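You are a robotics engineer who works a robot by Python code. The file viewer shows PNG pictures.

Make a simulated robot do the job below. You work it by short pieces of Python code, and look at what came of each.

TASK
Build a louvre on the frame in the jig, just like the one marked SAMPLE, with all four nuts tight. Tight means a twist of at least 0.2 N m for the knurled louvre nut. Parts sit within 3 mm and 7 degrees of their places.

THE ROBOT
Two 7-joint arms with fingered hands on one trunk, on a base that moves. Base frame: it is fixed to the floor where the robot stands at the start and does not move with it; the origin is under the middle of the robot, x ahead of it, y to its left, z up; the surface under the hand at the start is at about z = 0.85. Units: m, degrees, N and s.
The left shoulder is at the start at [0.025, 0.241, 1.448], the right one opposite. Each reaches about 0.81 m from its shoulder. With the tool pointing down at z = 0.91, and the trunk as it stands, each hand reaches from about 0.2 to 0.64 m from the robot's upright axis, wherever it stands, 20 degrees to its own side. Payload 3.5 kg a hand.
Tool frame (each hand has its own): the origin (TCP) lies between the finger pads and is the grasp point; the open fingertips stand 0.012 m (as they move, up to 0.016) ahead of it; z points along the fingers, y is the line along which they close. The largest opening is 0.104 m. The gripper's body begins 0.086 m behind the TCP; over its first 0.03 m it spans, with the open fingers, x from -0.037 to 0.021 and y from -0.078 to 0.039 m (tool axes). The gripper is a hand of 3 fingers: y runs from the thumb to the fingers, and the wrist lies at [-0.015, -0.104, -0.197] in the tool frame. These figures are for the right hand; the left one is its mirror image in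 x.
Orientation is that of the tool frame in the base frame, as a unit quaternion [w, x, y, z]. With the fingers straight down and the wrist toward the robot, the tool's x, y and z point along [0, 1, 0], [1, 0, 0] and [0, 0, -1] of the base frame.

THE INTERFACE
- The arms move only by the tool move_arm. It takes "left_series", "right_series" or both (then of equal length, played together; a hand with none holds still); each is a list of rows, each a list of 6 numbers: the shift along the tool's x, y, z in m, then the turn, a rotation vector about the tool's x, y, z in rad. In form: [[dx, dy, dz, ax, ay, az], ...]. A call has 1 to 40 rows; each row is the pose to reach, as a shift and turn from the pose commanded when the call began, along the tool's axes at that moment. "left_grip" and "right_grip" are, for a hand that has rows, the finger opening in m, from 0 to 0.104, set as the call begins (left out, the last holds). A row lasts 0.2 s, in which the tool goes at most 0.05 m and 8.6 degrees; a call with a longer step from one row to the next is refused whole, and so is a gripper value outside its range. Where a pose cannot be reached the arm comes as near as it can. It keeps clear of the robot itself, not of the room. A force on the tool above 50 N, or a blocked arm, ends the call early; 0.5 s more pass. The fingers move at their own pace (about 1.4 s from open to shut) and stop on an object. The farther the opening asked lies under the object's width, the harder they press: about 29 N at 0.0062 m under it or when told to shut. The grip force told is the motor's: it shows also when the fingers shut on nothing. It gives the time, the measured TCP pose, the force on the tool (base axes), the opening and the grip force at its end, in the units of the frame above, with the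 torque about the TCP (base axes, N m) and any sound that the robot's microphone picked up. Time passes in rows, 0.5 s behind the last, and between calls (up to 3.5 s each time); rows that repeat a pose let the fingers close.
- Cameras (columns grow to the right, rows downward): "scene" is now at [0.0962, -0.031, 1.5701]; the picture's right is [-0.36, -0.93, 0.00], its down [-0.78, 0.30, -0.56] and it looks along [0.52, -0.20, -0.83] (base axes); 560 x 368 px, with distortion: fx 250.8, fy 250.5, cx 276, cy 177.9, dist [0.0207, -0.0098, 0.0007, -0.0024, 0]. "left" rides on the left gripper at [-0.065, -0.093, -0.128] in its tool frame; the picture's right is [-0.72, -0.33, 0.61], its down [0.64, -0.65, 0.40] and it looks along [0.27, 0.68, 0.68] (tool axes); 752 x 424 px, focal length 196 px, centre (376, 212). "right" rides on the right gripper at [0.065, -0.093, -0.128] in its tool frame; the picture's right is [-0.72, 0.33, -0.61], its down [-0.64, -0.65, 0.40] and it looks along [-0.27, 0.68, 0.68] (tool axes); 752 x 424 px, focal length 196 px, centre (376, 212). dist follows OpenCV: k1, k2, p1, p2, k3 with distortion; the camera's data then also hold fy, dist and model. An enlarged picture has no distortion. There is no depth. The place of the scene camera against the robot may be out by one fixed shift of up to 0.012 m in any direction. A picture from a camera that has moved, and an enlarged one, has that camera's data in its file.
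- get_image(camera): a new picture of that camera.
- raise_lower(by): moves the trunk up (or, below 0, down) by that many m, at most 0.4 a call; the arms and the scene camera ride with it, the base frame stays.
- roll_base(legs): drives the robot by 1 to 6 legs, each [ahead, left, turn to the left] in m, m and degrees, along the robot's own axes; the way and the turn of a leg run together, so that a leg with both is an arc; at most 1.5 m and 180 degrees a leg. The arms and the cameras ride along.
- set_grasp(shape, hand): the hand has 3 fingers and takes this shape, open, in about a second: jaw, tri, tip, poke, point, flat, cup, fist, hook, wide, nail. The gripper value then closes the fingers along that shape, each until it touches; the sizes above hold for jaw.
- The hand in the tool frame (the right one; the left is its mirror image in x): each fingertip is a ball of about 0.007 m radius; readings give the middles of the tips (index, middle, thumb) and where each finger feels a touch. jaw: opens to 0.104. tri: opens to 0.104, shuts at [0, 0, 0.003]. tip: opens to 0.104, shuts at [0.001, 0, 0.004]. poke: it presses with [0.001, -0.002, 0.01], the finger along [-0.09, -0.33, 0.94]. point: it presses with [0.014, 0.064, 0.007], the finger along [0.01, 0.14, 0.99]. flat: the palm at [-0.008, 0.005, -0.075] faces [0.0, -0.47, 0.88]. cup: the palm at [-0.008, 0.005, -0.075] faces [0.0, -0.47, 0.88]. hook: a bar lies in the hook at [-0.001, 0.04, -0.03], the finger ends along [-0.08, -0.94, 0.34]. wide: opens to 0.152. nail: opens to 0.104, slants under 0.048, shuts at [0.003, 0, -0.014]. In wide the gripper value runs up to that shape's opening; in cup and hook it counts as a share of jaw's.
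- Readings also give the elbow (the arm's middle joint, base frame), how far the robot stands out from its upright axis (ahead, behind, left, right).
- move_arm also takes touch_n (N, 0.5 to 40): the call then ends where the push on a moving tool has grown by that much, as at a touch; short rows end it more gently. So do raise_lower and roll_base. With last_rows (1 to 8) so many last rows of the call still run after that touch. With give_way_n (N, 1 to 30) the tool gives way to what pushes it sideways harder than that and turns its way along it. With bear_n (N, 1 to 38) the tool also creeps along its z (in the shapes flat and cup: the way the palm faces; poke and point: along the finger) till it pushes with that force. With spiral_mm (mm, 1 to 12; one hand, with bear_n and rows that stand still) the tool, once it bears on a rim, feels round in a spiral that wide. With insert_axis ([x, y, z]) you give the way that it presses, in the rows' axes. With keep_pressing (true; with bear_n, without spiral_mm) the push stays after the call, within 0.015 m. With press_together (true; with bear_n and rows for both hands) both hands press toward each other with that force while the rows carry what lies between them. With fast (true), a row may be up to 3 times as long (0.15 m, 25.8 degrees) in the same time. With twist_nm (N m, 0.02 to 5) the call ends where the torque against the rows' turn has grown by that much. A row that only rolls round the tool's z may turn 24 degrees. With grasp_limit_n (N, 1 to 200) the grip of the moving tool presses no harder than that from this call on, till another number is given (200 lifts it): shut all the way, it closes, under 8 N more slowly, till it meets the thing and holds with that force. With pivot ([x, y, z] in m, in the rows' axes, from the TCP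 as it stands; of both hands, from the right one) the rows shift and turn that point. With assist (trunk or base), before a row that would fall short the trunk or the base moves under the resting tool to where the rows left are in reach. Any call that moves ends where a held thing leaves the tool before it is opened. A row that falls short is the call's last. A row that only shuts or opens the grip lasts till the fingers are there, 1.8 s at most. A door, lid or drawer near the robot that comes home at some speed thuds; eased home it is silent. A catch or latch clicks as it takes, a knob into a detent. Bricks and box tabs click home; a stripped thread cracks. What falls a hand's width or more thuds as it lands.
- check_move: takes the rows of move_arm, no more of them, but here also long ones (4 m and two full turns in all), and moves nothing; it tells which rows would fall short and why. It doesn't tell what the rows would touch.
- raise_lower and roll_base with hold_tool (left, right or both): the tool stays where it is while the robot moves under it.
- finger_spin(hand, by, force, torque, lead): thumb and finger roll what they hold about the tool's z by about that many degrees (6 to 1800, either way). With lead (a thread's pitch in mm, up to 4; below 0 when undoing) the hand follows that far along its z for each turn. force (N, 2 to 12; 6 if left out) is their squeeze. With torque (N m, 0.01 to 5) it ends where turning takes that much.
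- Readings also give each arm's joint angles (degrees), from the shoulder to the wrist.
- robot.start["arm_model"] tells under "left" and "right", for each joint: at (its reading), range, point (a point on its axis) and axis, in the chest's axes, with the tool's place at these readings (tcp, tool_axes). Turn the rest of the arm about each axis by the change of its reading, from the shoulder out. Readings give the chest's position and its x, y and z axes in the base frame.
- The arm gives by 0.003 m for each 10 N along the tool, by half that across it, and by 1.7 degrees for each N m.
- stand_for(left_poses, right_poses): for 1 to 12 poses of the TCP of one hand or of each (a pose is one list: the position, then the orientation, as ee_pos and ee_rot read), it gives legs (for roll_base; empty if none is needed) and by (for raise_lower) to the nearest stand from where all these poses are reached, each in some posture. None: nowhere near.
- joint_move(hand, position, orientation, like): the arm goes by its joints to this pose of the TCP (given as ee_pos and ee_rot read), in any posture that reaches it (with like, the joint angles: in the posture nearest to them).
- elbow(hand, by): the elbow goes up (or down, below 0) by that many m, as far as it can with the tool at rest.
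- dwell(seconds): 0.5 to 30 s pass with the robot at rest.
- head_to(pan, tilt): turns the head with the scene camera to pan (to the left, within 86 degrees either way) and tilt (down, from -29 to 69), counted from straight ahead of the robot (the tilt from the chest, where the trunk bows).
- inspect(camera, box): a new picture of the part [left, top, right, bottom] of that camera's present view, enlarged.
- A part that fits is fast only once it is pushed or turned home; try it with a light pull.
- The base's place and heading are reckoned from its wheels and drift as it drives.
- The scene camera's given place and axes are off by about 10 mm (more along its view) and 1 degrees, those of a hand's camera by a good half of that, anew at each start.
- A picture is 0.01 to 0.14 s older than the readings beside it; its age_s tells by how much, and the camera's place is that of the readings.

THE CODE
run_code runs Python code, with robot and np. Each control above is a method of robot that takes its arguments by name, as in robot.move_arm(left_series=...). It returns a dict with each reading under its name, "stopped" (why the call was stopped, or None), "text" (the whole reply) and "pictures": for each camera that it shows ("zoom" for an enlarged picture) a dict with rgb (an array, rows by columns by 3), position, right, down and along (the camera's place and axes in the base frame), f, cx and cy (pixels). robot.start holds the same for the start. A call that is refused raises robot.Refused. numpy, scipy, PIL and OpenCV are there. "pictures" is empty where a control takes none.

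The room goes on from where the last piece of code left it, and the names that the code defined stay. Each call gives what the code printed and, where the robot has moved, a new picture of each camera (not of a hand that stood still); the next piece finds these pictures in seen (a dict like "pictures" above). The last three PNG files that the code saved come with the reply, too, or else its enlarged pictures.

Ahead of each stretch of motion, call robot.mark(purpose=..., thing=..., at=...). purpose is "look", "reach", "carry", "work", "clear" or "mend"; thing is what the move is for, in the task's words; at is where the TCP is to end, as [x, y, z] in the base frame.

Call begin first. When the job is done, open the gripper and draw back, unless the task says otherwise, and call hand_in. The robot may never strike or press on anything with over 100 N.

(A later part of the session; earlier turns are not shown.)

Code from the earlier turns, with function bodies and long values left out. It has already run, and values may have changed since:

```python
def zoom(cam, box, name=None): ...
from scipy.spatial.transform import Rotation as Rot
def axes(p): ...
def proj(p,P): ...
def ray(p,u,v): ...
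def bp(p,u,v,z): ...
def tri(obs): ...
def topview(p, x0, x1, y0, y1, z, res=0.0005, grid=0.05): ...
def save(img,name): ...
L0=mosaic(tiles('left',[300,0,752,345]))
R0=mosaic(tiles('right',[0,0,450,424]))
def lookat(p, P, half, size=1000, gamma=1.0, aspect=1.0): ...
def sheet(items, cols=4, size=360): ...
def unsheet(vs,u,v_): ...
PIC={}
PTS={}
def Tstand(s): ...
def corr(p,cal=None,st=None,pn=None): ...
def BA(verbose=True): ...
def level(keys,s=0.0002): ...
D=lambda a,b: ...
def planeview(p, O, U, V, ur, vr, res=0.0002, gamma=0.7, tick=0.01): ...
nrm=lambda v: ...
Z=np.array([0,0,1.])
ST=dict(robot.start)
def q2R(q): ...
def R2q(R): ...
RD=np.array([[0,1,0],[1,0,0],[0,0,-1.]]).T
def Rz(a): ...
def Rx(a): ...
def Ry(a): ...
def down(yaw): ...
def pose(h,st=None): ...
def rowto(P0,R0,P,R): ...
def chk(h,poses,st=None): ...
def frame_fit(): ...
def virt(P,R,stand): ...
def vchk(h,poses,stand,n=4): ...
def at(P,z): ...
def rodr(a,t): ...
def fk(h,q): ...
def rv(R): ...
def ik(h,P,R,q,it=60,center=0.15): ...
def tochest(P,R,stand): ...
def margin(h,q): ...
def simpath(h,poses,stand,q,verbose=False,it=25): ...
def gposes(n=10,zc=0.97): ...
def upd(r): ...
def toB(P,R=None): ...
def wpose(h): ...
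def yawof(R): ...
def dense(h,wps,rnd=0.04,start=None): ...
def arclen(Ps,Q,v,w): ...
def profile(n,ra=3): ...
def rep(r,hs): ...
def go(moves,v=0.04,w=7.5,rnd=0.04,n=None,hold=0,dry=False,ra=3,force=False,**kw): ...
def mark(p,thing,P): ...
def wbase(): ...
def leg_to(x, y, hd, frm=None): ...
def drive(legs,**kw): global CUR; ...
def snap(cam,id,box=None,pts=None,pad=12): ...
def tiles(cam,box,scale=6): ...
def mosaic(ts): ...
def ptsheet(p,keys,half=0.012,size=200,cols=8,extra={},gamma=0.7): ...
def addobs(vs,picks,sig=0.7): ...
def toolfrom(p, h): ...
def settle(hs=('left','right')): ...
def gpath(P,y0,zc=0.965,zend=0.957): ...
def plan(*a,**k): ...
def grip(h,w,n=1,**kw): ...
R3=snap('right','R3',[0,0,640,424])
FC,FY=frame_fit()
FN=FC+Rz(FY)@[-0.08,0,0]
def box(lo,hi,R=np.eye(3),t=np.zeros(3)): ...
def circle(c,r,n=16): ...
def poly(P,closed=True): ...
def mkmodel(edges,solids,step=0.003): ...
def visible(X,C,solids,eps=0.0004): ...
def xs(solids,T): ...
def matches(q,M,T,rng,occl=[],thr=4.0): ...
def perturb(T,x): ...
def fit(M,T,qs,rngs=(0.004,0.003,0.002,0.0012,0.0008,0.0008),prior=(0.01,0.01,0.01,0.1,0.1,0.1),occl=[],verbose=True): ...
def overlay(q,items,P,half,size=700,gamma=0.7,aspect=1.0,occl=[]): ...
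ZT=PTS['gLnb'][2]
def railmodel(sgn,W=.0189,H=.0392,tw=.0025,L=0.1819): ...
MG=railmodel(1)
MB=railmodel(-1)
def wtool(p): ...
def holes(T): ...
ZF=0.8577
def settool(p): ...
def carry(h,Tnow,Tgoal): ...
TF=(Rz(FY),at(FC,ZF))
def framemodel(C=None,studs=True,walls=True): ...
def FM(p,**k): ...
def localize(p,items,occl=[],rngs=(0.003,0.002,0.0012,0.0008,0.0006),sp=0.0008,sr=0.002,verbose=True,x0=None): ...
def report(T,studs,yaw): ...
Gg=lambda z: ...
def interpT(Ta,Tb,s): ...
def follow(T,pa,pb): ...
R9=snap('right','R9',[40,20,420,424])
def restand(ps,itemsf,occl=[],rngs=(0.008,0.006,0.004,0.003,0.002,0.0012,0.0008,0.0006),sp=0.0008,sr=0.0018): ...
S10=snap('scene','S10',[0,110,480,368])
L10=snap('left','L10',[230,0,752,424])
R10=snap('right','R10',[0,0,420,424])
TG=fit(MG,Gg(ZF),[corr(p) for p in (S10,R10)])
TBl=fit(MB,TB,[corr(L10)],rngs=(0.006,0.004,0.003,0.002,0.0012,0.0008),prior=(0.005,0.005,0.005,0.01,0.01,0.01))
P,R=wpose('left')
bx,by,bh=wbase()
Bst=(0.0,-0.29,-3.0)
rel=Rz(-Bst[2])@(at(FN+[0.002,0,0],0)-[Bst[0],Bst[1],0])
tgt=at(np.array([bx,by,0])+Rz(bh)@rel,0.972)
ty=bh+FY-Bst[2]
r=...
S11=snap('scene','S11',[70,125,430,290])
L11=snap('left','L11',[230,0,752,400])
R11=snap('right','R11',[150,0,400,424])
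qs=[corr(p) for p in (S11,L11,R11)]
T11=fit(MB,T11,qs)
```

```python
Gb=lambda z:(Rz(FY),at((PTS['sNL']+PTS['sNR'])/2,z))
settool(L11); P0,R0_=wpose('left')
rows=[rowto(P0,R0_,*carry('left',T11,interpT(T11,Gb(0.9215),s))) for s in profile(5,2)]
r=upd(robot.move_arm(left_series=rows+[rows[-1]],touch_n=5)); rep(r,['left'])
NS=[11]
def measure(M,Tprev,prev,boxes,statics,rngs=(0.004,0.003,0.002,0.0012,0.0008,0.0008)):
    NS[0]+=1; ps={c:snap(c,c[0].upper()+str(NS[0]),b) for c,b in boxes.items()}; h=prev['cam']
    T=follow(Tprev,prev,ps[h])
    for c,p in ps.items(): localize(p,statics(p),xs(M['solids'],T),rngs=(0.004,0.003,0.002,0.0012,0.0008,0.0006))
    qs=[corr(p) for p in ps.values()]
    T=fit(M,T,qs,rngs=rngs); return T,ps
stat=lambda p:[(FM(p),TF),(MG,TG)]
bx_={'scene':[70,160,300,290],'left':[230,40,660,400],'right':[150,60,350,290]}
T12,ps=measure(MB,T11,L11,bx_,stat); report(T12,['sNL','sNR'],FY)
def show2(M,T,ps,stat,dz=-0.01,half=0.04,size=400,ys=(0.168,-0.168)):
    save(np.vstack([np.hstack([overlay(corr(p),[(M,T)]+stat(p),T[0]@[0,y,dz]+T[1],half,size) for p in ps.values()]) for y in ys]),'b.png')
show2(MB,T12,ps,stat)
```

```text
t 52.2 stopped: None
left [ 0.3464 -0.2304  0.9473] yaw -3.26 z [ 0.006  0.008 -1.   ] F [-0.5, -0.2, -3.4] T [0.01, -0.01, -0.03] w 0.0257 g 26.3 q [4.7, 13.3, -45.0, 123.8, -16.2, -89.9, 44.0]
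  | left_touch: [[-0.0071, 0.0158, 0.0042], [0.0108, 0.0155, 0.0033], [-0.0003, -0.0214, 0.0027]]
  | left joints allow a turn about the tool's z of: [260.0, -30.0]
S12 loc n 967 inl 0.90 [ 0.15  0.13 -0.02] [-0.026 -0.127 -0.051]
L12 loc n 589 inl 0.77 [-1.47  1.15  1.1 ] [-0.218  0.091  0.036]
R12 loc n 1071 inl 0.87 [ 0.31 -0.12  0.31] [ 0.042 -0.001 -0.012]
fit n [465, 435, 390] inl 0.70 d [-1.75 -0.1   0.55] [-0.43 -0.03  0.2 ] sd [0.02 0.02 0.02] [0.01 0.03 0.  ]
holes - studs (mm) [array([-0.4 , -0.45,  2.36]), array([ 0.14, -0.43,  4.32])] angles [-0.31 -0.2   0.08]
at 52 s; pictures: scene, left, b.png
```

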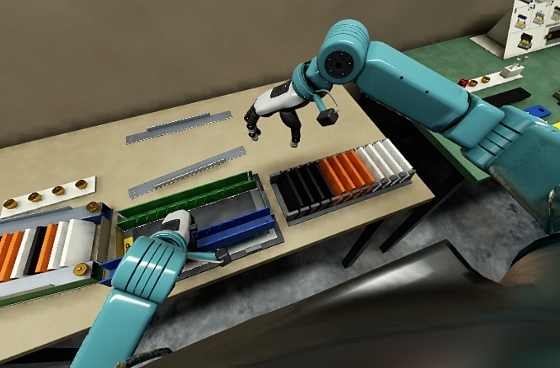

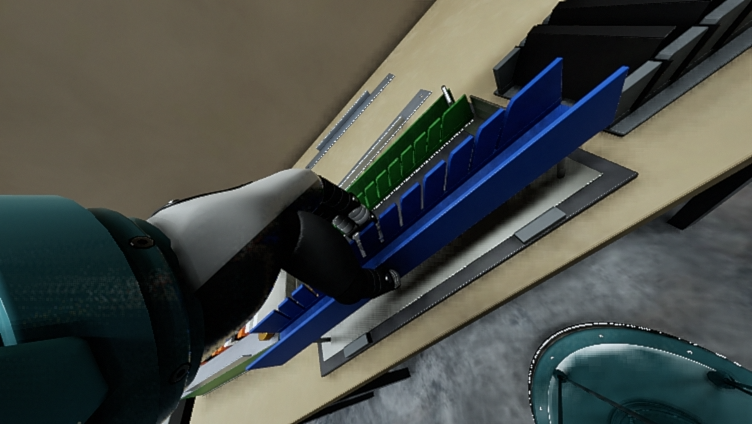

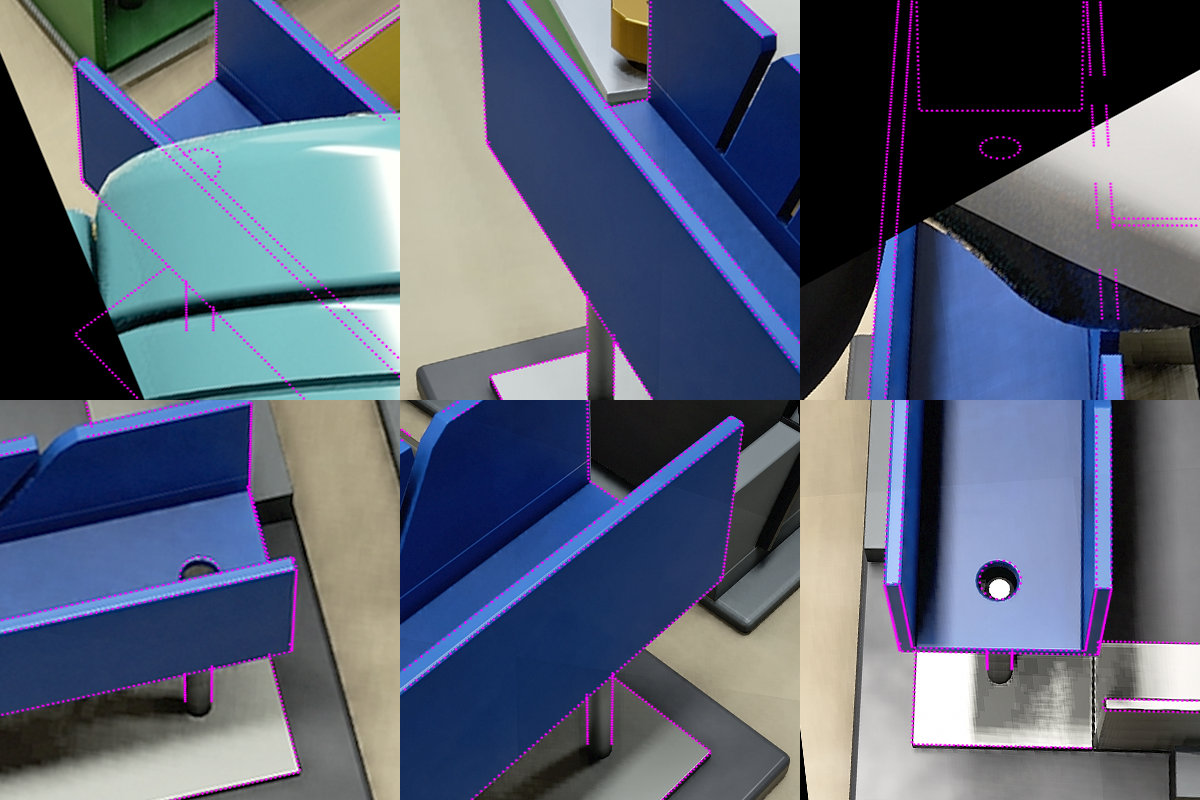

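```python
settool(ps['left']); P0,R0_=wpose('left'); pprev=ps
zs=list(np.arange(0.9205,0.890,-0.0025))+list(np.arange(0.887,ZF-0.001,-0.0035))+[ZF-0.001]*2
rows=[rowto(P0,R0_,*carry('left',T12,Gb(z))) for z in zs]
r=upd(robot.move_arm(left_series=rows,touch_n=5)); rep(r,['left'])
T13,ps=measure(MB,T12,pprev['left'],bx_,stat,rngs=(0.01,0.008,0.006,0.004,0.003,0.002,0.0012,0.0008)); report(T13,['bNL','bNR'],FY)
show2(MB,T13,ps,stat,dz=0.015)
```

```text
t 54.5 stopped: stopped in row 9 (left hand): the force on the tool changed by as much as was asked; the commanded pose now lies on the row's line, as far along as the tool got
left [ 0.3455 -0.2318  0.9335] yaw -3.51 z [-0.001  0.016 -1.   ] F [-0.3, -0.5, -1.5] T [0.05, -0.01, -0.09] w 0.026 g 26.8 q [4.1, 13.4, -45.0, 121.4, -16.2, -87.6, 44.5]
  | left_touch: [[-0.0059, 0.0158, 0.0048], [0.0107, 0.0157, 0.0037], [0.0006, -0.0213, 0.0023]]
  | left joints allow a turn about the tool's z of: [260.0, -30.0]
  | stopped in row 9 (left hand): the force on the tool changed by as much as was asked; the commanded pose now lies on the row's line, as far along as the tool got
S13 loc n 1023 inl 0.91 [ 0.55 -0.12  0.02] [-0.012 -0.105 -0.043]
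L13 loc n 629 inl 0.70 [-0.55 -0.25 -0.32] [-0.052  0.016 -0.011]
R13 loc n 1059 inl 0.87 [ 0.58 -0.21  0.12] [ 0.044  0.012 -0.015]
fit n [451, 432, 383] inl 0.74 d [-1.07  1.08 -0.14] [ 3.75 -0.34  0.72] sd [0.02 0.02 0.03] [0.01 0.03 0.  ]
holes - studs (mm) [array([-2.33,  0.45, 61.48]), array([ 1.44,  1.06, 38.25])] angles [3.96 0.1  0.64]
at 54 s; pictures: scene, left, b.png
```

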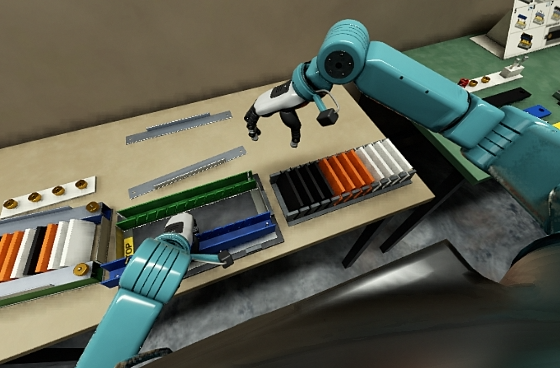

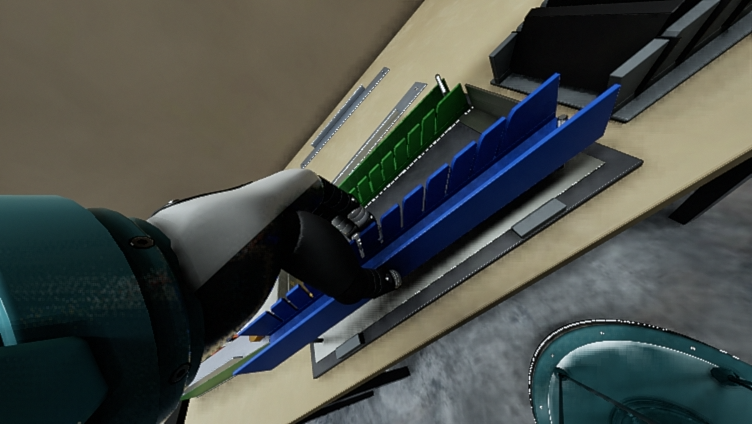

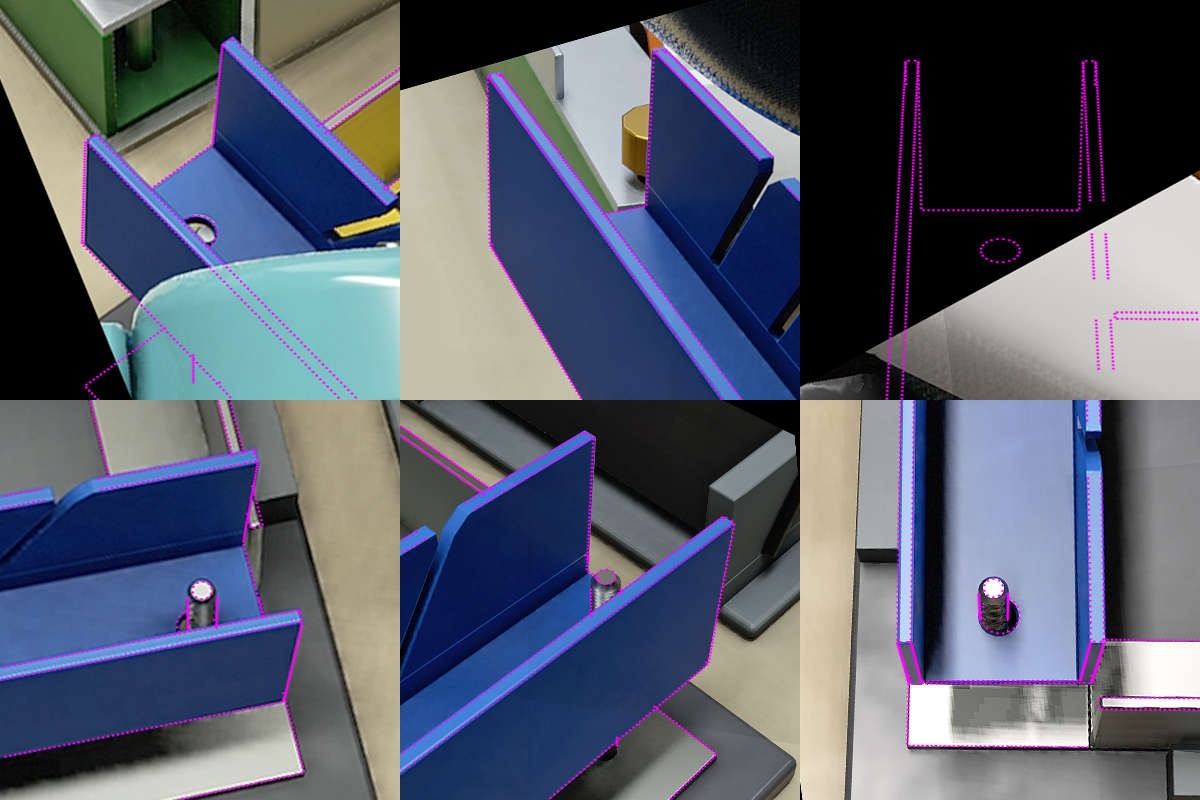

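```python
for p in (L11,pprev['left'],ps['left']):
    Pt,Rt=wtool(p); print(p['id'],Pt,Rot.from_matrix(Rt@RD.T).as_euler('xyz',degrees=True))
def railT(G,yaw,zl,zr,dx=0,dy=0,flip=False):
    T=G((zl+zr)/2); return (Rz(yaw)@Rx(np.degrees(np.arcsin((zl-zr)/0.336)))@(Rz(180) if flip else np.eye(3)),T[1]+[dx,dy,0])
settool(ps['left']); P0,R0_=wpose('left'); pprev=ps
Ta=railT(Gb,FY,ZF+0.0618,ZF+0.0405)
rows=[rowto(P0,R0_,*carry('left',T13,interpT(T13,Ta,s))) for s in (0.4,0.8,1,1)]
mark('mend','blue rail',carry('left',T13,Ta)[0])
r=upd(robot.move_arm(left_series=rows,touch_n=8)); rep(r,['left'])
T14,ps=measure(MB,T13,pprev['left'],bx_,stat,rngs=(0.01,0.008,0.006,0.004,0.003,0.002,0.0012,0.0008)); report(T14,['bNL','bNR'],FY)
Pt,Rt=wtool(ps['left']); print(Pt,Rot.from_matrix(Rt@RD.T).as_euler('xyz',degrees=True))
show2(MB,T14,ps,stat,dz=0.005,half=0.025)
```

```text
L11 [ 0.3427 -0.2298  0.9709] [ 0.0145 -0.3342 -3.2722]
L12 [ 0.3451 -0.2304  0.948 ] [ 0.2888 -0.3587 -3.2026]
L13 [ 0.3454 -0.2309  0.933 ] [ 0.7448  0.0816 -3.3884]
t 55.8 stopped: None
left [ 0.3459 -0.2315  0.9337] yaw -3.83 z [ 0.002  0.007 -1.   ] F [0.8, 0.6, -2.7] T [-0.02, 0.01, 0.02] w 0.0255 g 26.0 q [3.9, 13.8, -44.9, 121.7, -15.9, -86.9, 44.4]
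  | left_touch: [[-0.0052, 0.0162, 0.0044], [0.01, 0.016, 0.0049], [-0.0002, -0.0213, 0.0037]]
  | left joints allow a turn about the tool's z of: [260.0, -30.0]
S14 loc n 1028 inl 0.91 [0.32 0.21 0.06] [-0.027 -0.111 -0.054]
L14 loc n 661 inl 0.72 [-0.82 -0.12  0.98] [ 0.102 -0.034  0.037]
R14 loc n 1077 inl 0.89 [0.24 0.02 0.23] [ 0.034 -0.007 -0.017]
fit n [467, 435, 385] inl 0.73 d [-0.79 -0.33  0.97] [-0.22  0.06 -0.25] sd [0.02 0.02 0.03] [0.01 0.04 0.  ]
holes - studs (mm) [array([ 0.14,  0.28, 59.54]), array([ 0.02,  0.85, 40.17])] angles [ 3.3  -0.11 -0.03]
[ 0.3459 -0.2305  0.9332] [ 0.4114 -0.2067 -3.7805]
at 56 s; pictures: scene, b.png
```

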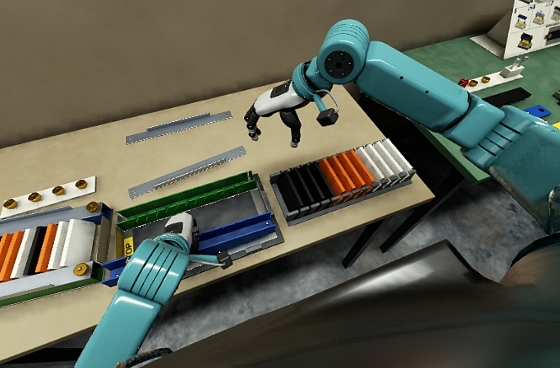

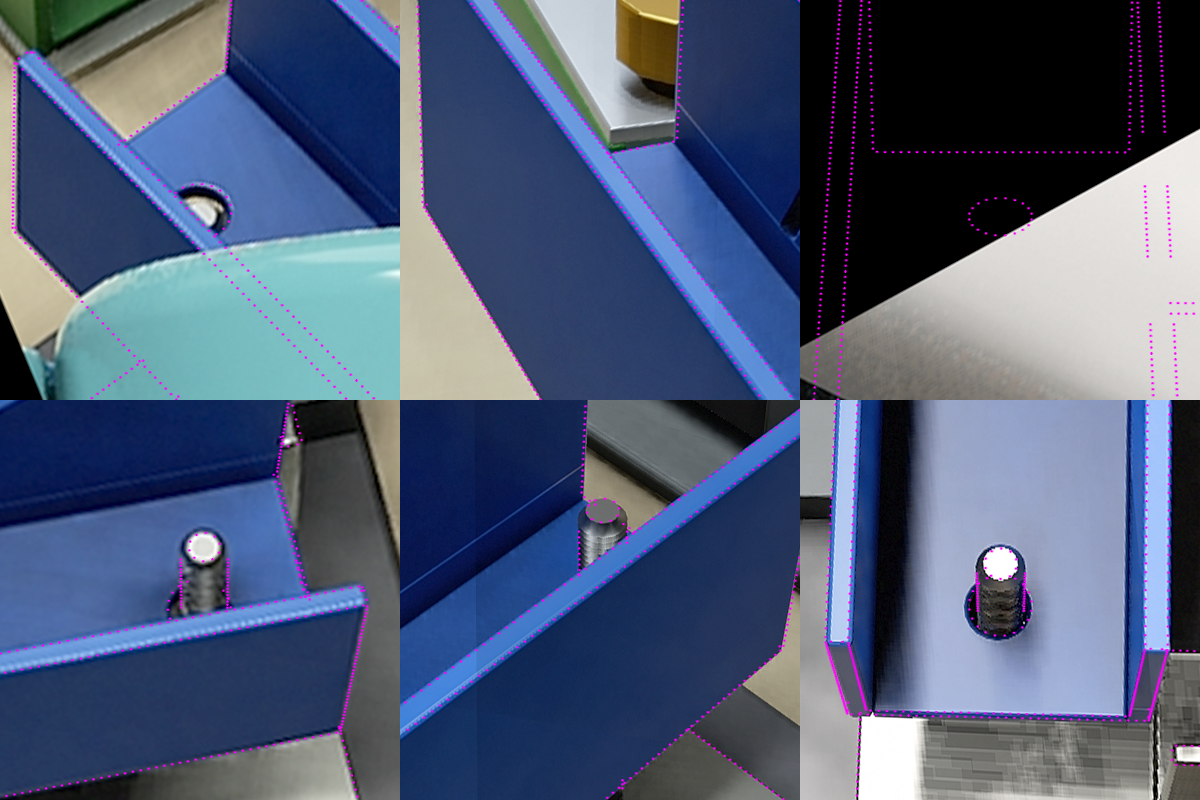

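```python
settool(ps['left']); P0,R0_=wpose('left'); pprev=ps
Ta=railT(Gb,FY,ZF+0.041,ZF+0.041); Tb=Gb(ZF+0.033)
rows=[rowto(P0,R0_,*carry('left',T14,interpT(T14,Ta,s))) for s in profile(7,2)]+[rowto(P0,R0_,*carry('left',T14,interpT(Ta,Tb,s))) for s in (0,0.15,0.35,0.55,0.8,1)]
mark('carry','blue rail',at(FN,0.884))
r=upd(robot.move_arm(left_series=rows,touch_n=5)); rep(r,['left'])
T15,ps=measure(MB,T14,pprev['left'],bx_,stat,rngs=(0.01,0.008,0.006,0.004,0.003,0.002,0.0012,0.0008)); report(T15,['bNL','bNR'],FY)
Pt,Rt=wtool(ps['left']); print(Pt,Rot.from_matrix(Rt@RD.T).as_euler('xyz',degrees=True))
show2(MB,T15,ps,stat,dz=0.005,half=0.025)
```

```text
t 59.0 stopped: None
left [ 0.3464 -0.2285  0.9169] yaw -3.83 z [-0.    -0.052 -0.999] F [-0.1, -0.3, -3.4] T [0.0, -0.02, -0.02] w 0.0255 g 25.6 q [1.8, 15.6, -43.0, 120.0, -13.4, -80.4, 46.2]
  | left_touch: [[-0.0059, 0.0162, 0.0038], [0.0112, 0.0166, 0.0039], [0.0002, -0.0218, 0.0029]]
  | left joints allow a turn about the tool's z of: [260.0, -30.0]
S15 loc n 1046 inl 0.91 [0.2  0.07 0.  ] [-0.019 -0.116 -0.054]
L15 loc n 711 inl 0.70 [-0.4   1.3   0.77] [-0.047 -0.038  0.045]
R15 loc n 1081 inl 0.90 [ 0.29 -0.13  0.19] [ 0.043 -0.012 -0.018]
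fit n [452, 437, 401] inl 0.70 d [-0.38  0.63  0.84] [-1.55 -0.1   0.21] sd [0.02 0.02 0.03] [0.01 0.03 0.01]
holes - studs (mm) [array([ 0.25, -0.51, 29.05]), array([ 0.73, -0.39, 38.95])] angles [-1.69 -0.26  0.09]
[ 0.3464 -0.2293  0.9172] [-3.0834 -0.2154 -3.82  ]
at 59 s; pictures: scene, left, b.png
```

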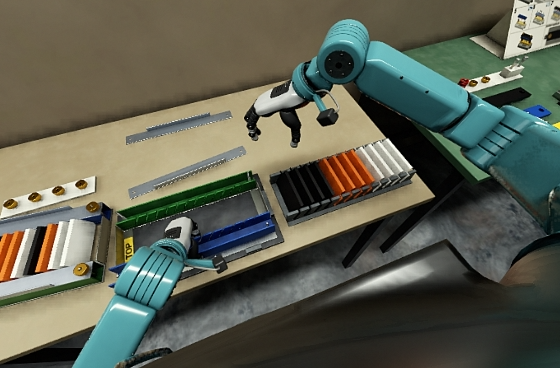

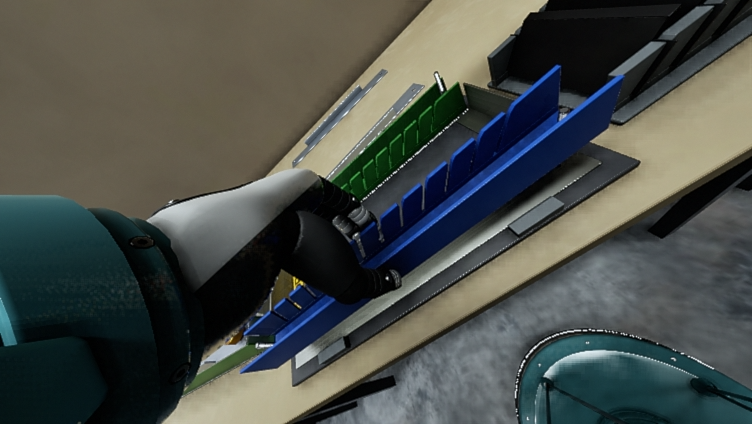

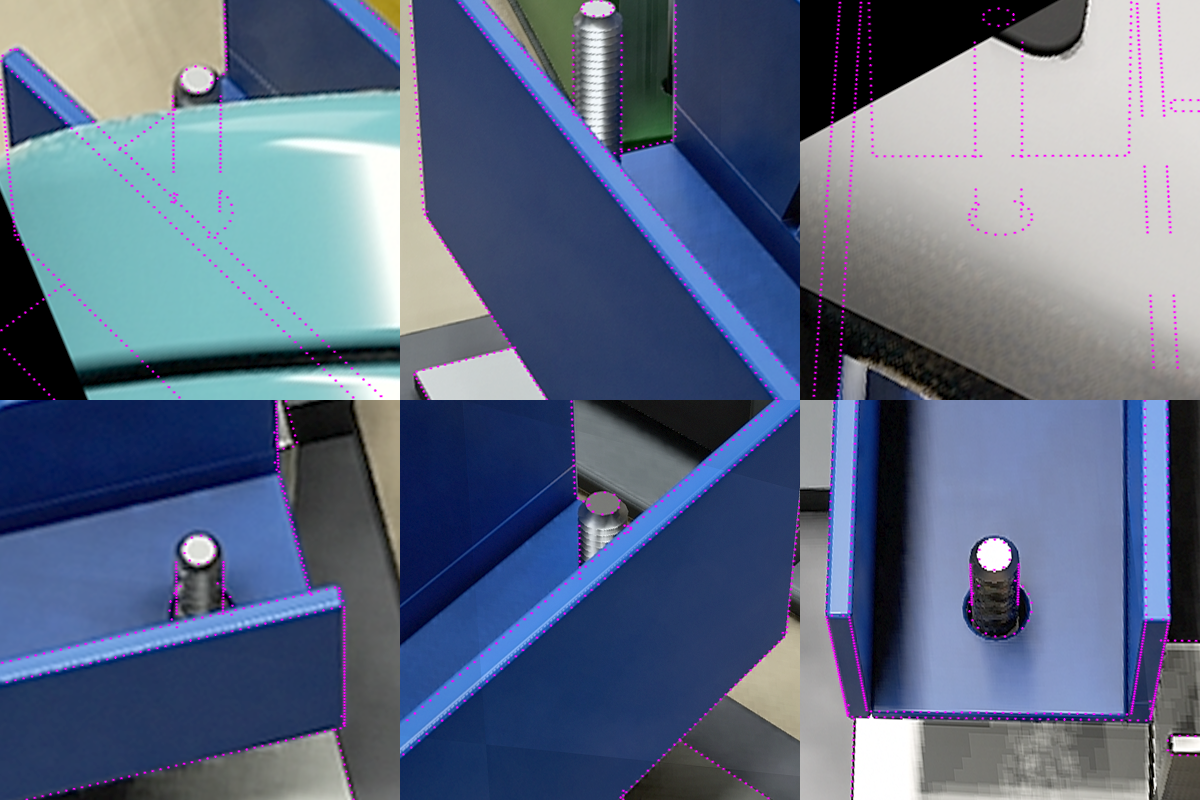

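```python
settool(ps['left']); P0,R0_=wpose('left'); pprev=ps
Ta=railT(Gb,FY,ZF+0.0295,ZF+0.039,-0.0001,0.0003); Tb=railT(Gb,FY,ZF+0.029,ZF+0.030,-0.0001,0.0002)
rows=[rowto(P0,R0_,*carry('left',T15,Ta))]*3+[rowto(P0,R0_,*carry('left',T15,interpT(Ta,Tb,s))) for s in (0.25,0.5,0.75,1,1)]
r=upd(robot.move_arm(left_series=rows,touch_n=5)); rep(r,['left'])
T16,ps=measure(MB,T15,pprev['left'],bx_,stat,rngs=(0.01,0.008,0.006,0.004,0.003,0.002,0.0012,0.0008)); report(T16,['bNL','bNR'],FY)
Pt,Rt=wtool(ps['left']); print(Pt,Rot.from_matrix(Rt@RD.T).as_euler('xyz',degrees=True))
show2(MB,T16,ps,stat,dz=0.005,half=0.025)
```

```text
t 60.7 stopped: None
left [ 0.3454 -0.2307  0.9128] yaw -3.83 z [-0.006 -0.025 -1.   ] F [0.6, 0.7, -3.2] T [0.01, -0.02, -0.03] w 0.0255 g 26.0 q [2.2, 14.8, -43.9, 118.9, -14.8, -81.4, 45.9]
  | left_touch: [[-0.0064, 0.0157, 0.0036], [0.0102, 0.0162, 0.0048], [-0.0003, -0.0222, 0.0026]]
  | left joints allow a turn about the tool's z of: [260.0, -30.0]
S16 loc n 1075 inl 0.91 [0.31 0.18 0.06] [-0.036 -0.114 -0.052]
L16 loc n 735 inl 0.73 [0.48 1.52 0.15] [-0.204  0.036  0.045]
R16 loc n 1135 inl 0.88 [ 0.56 -0.06  0.59] [ 0.025  0.057 -0.021]
fit n [459, 436, 399] inl 0.75 d [0.4  1.21 0.03] [-0.48 -0.04 -0.1 ] sd [0.02 0.02 0.03] [0.01 0.03 0.01]
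holes - studs (mm) [array([-0.28,  0.31, 28.14]), array([-0.34,  0.33, 30.96])] angles [-0.48  0.1  -0.01]
[ 0.3457 -0.2294  0.9127] [-1.6112  0.2525 -3.773 ]
at 61 s; pictures: scene, left, b.png
```

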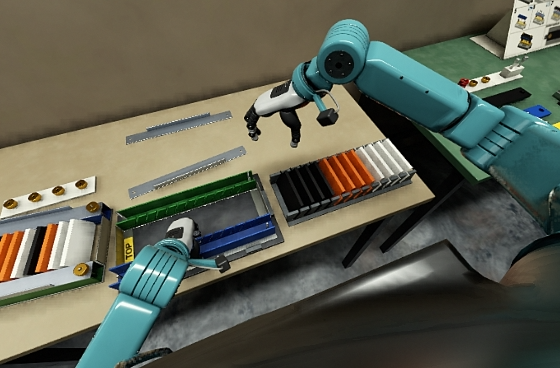

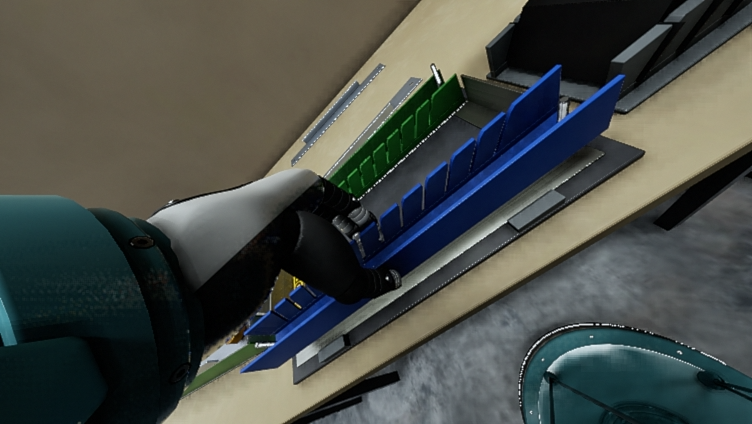

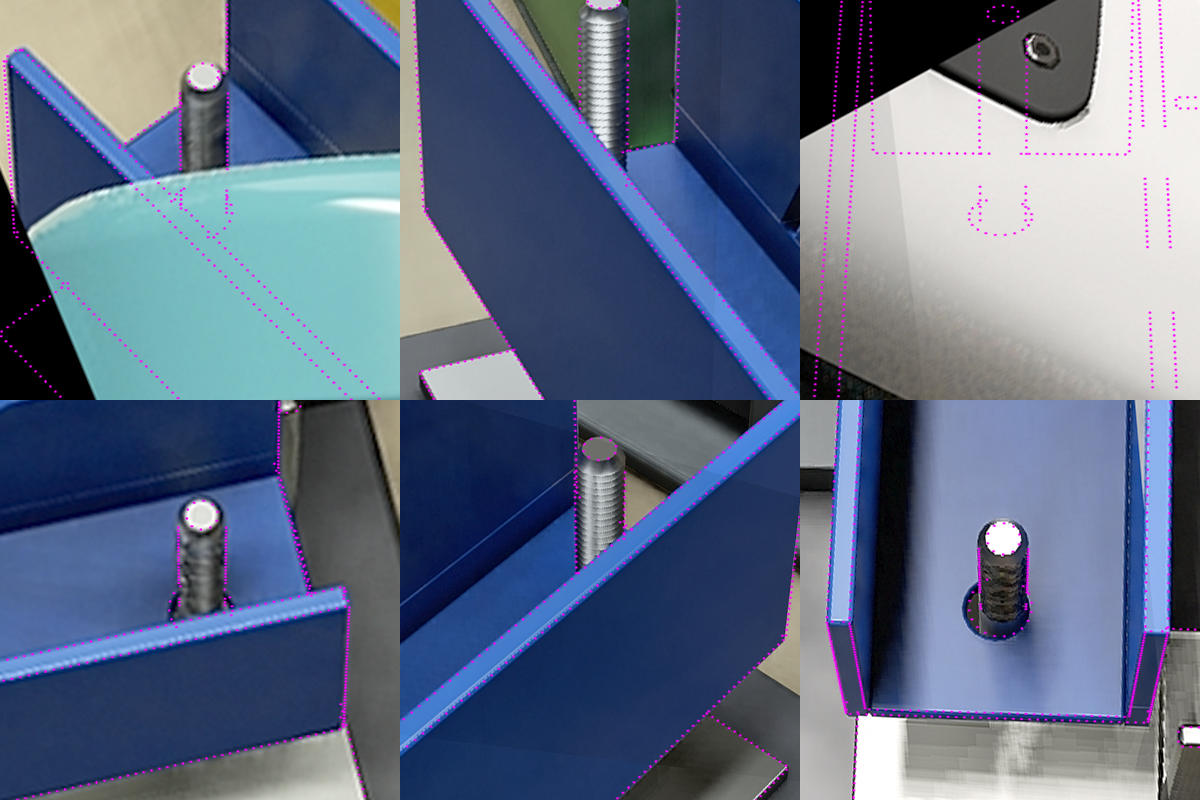

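```python
settool(ps['left']); P0,R0_=wpose('left'); pprev=ps
Tb=Gb(ZF-0.0005); Tb=(Tb[0],Tb[1]+[0,0.0001,0])
rows=[rowto(P0,R0_,*carry('left',T16,interpT(T16,Tb,s))) for s in profile(10,2)]
r=upd(robot.move_arm(left_series=rows+[rows[-1]]*2,touch_n=10)); rep(r,['left'])
T17,ps=measure(MB,T16,pprev['left'],bx_,stat); report(T17,['bNL','bNR'],FY)
show2(MB,T17,ps,stat,dz=0.015,half=0.035)
```

```text
t 63.4 stopped: None
left [ 0.3457 -0.2299  0.8819] yaw -3.91 z [ 0.001 -0.016 -1.   ] F [0.0, 0.4, 2.1] T [0.04, 0.02, -0.03] w 0.0253 g 25.4 q [1.2, 14.8, -44.3, 113.7, -16.5, -75.9, 47.6]
  | left_mean force: [-0.33, 0.64, 2.1]
  | left_touch: [[-0.0056, 0.0155, 0.0037], [0.0109, 0.0155, 0.0039], [0.0009, -0.0224, 0.0024]]
  | right_mean force: [0.24, 0.28, -0.13]
  | left joints allow a turn about the tool's z of: [260.0, -30.0]
S17 loc n 1187 inl 0.92 [ 0.12 -0.03 -0.  ] [-0.016 -0.129 -0.046]
L17 loc n 819 inl 0.74 [-0.66  0.5  -0.16] [ 0.077 -0.156  0.133]
R17 loc n 1211 inl 0.90 [ 0.49 -0.17  0.29] [ 0.041  0.023 -0.014]
fit n [442, 429, 486] inl 0.75 d [-0.38  1.09  0.36] [-0.24  0.08  0.21] sd [0.02 0.02 0.03] [0.01 0.03 0.  ]
holes - studs (mm) [array([-0.16,  0.  ,  0.03]), array([ 0.37, -0.02,  0.79])] angles [-0.13 -0.04  0.09]
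at 63 s; pictures: scene, left, b.png
```

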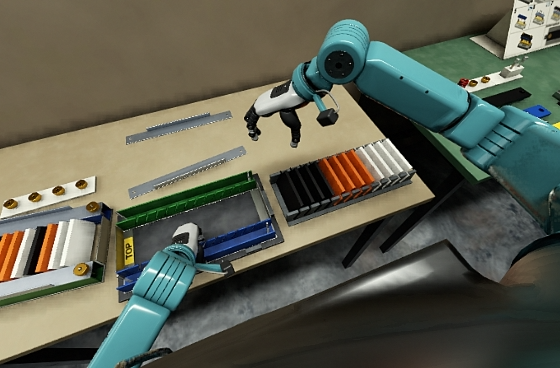

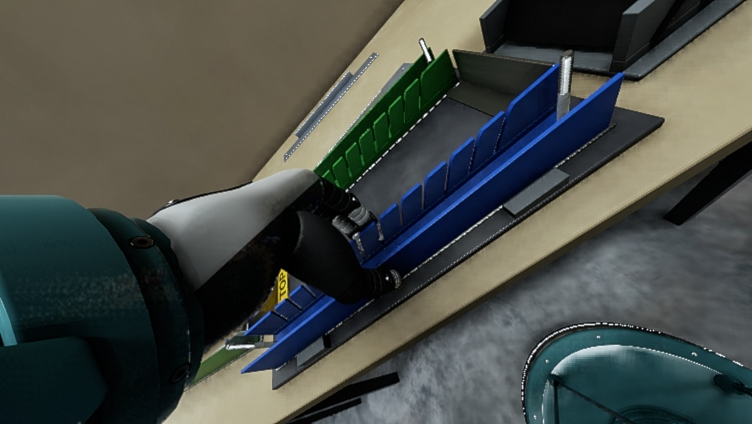

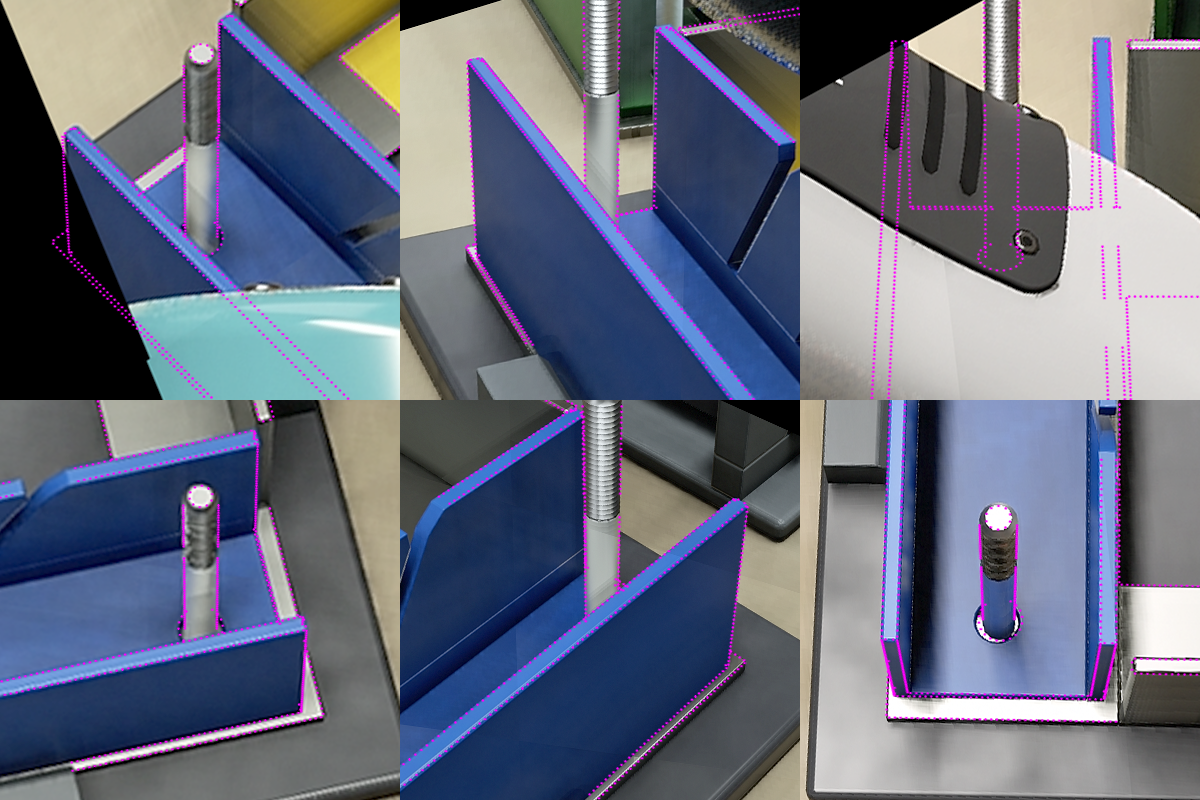

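```python
TBL=T17
S18=snap('scene','S18',[100,125,430,290]); R18=snap('right','R18',[150,150,400,424]); L18=snap('left','L18',[420,0,752,200])
PIC['S18']=PIC['S17'].copy(); PIC['R18']=PIC['R17'].copy(); PIC['L18']=PIC['L17'].copy()
P_=[0.41,-0.51,0.88]
save(np.vstack([np.hstack([lookat(corr(p),P_,0.1,750,0.5,0.75)['rgb'] for p in pp]) for pp in [(S18,R18),(L11,R3)]]),'a.png')
save(planeview(corr(S18),[0.335,-0.65,ZT],-TF[0][:,1],Z,(-0.21,0.21),(-0.01,0.09),0.00025),'b.png')
```

```text
at 63 s; pictures: a.png, b.png
```

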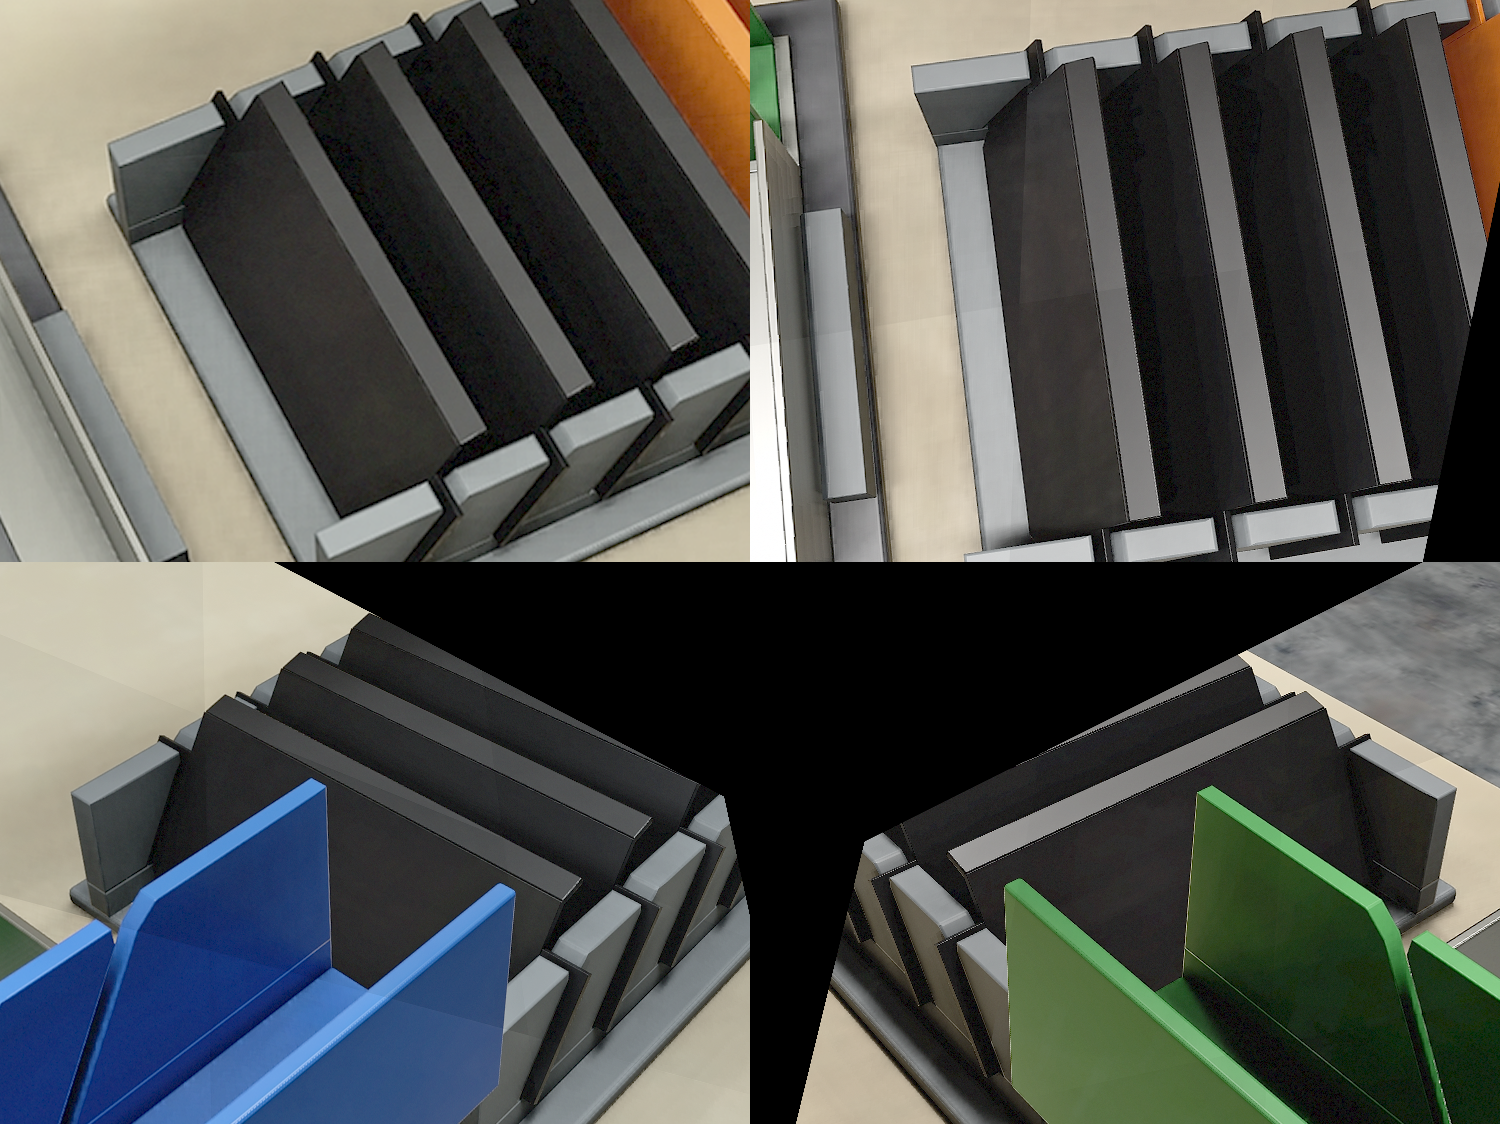

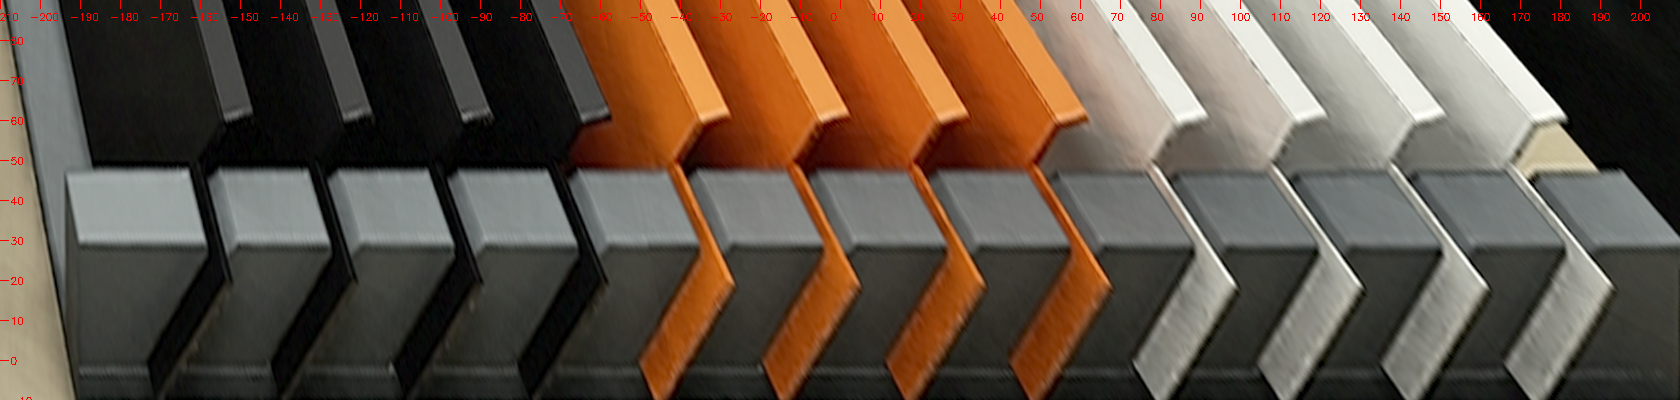

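```python
V4={n:lookat(corr(p),P_,0.1,750,0.5,0.75) for n,p in [('S',S18),('R',R18),('L',L11),('Q',R3)]}
off={'S':(0,0),'R':(750,0),'L':(0,562),'Q':(750,562)}
pk={'lipF':{'S':(281,84),'R':(1092,57),'L':(226,695),'Q':(949,852)},
'bendF':{'S':(259,95),'R':(1066,63),'L':(205,709),'Q':(965,872)},
'bendN':{'S':(460,444),'R':(1129,520),'L':(563,897),'Q':(1325,708)},
'lipN':{'S':(485,432),'R':(1160,517),'L':(581,878),'Q':(1309,692)},
'tabFt':{'S':(217,92),'R':(1030,41),'L':(158,739),'Q':(940,945)},
'tabNt':{'L':(588,979),'Q':(1370,738)},
'botF':{'S':(183,225),'R':(984,147)},
'rackFL':{'S':(108,143),'R':(911,66),'L':(72,792)},
'rackFLi':{'S':(118,166),'R':(915,92),'L':(86,805)}}
SP={}
for k,d in pk.items():
    X,e=tri([(V4[n],u-off[n][0],v-off[n][1]) for n,(u,v) in d.items()]); SP[k]=X; print(k,X,((X-[0.41,-0.5,ZT])@TF[0]*1000).round(1),np.round(np.array(e)*1000,2))
```

```text
lipF [ 0.4638 -0.5122  0.9041] [54.4 -8.8 56.5] [0.46 0.54 0.41 0.39]
bendF [ 0.4645 -0.5053  0.9026] [54.8 -1.9 55.1] [0.29 0.38 0.54 0.5 ]
bendN [ 0.3468 -0.4978  0.9024] [-63.2  -1.6  54.9] [0.15 0.21 0.77 0.86]
lipN [ 0.346  -0.5046  0.904 ] [-63.6  -8.5  56.5] [0.29 0.55 0.64 0.78]
tabFt [ 0.4774 -0.4983  0.8922] [67.2  5.9 44.6] [0.8  0.5  0.45 0.15]
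tabNt [ 0.3342 -0.4899  0.8905] [-76.3   5.4  43. ] [0.44 0.44]
botF [ 0.4631 -0.4789  0.86  ] [51.7 24.3 12.5] [0.19 0.19]
rackFL [ 0.4765 -0.4653  0.8932] [64.3 38.7 45.7] [0.15 0.07 0.15]
rackFLi [ 0.4697 -0.4647  0.892 ] [57.5 38.9 44.5] [0.25 0.42 0.58]
at 63 s; pictures: none, as the robot has not moved
```

```python
P2=[0.49,0.035,0.875]
save(np.vstack([np.hstack([lookat(corr(p),P2,0.085,750,0.8,0.7)['rgb'] for p in pp]) for pp in [(L0,R10),(R9,S10)]]),'a.png')
P3=[0.335,-0.64,0.875]
save(np.hstack([lookat(corr(p),P3,0.04,750,0.7,0.9)['rgb'] for p in (S18,R0)]),'b.png')
```

```text
at 63 s; pictures: a.png, b.png
```

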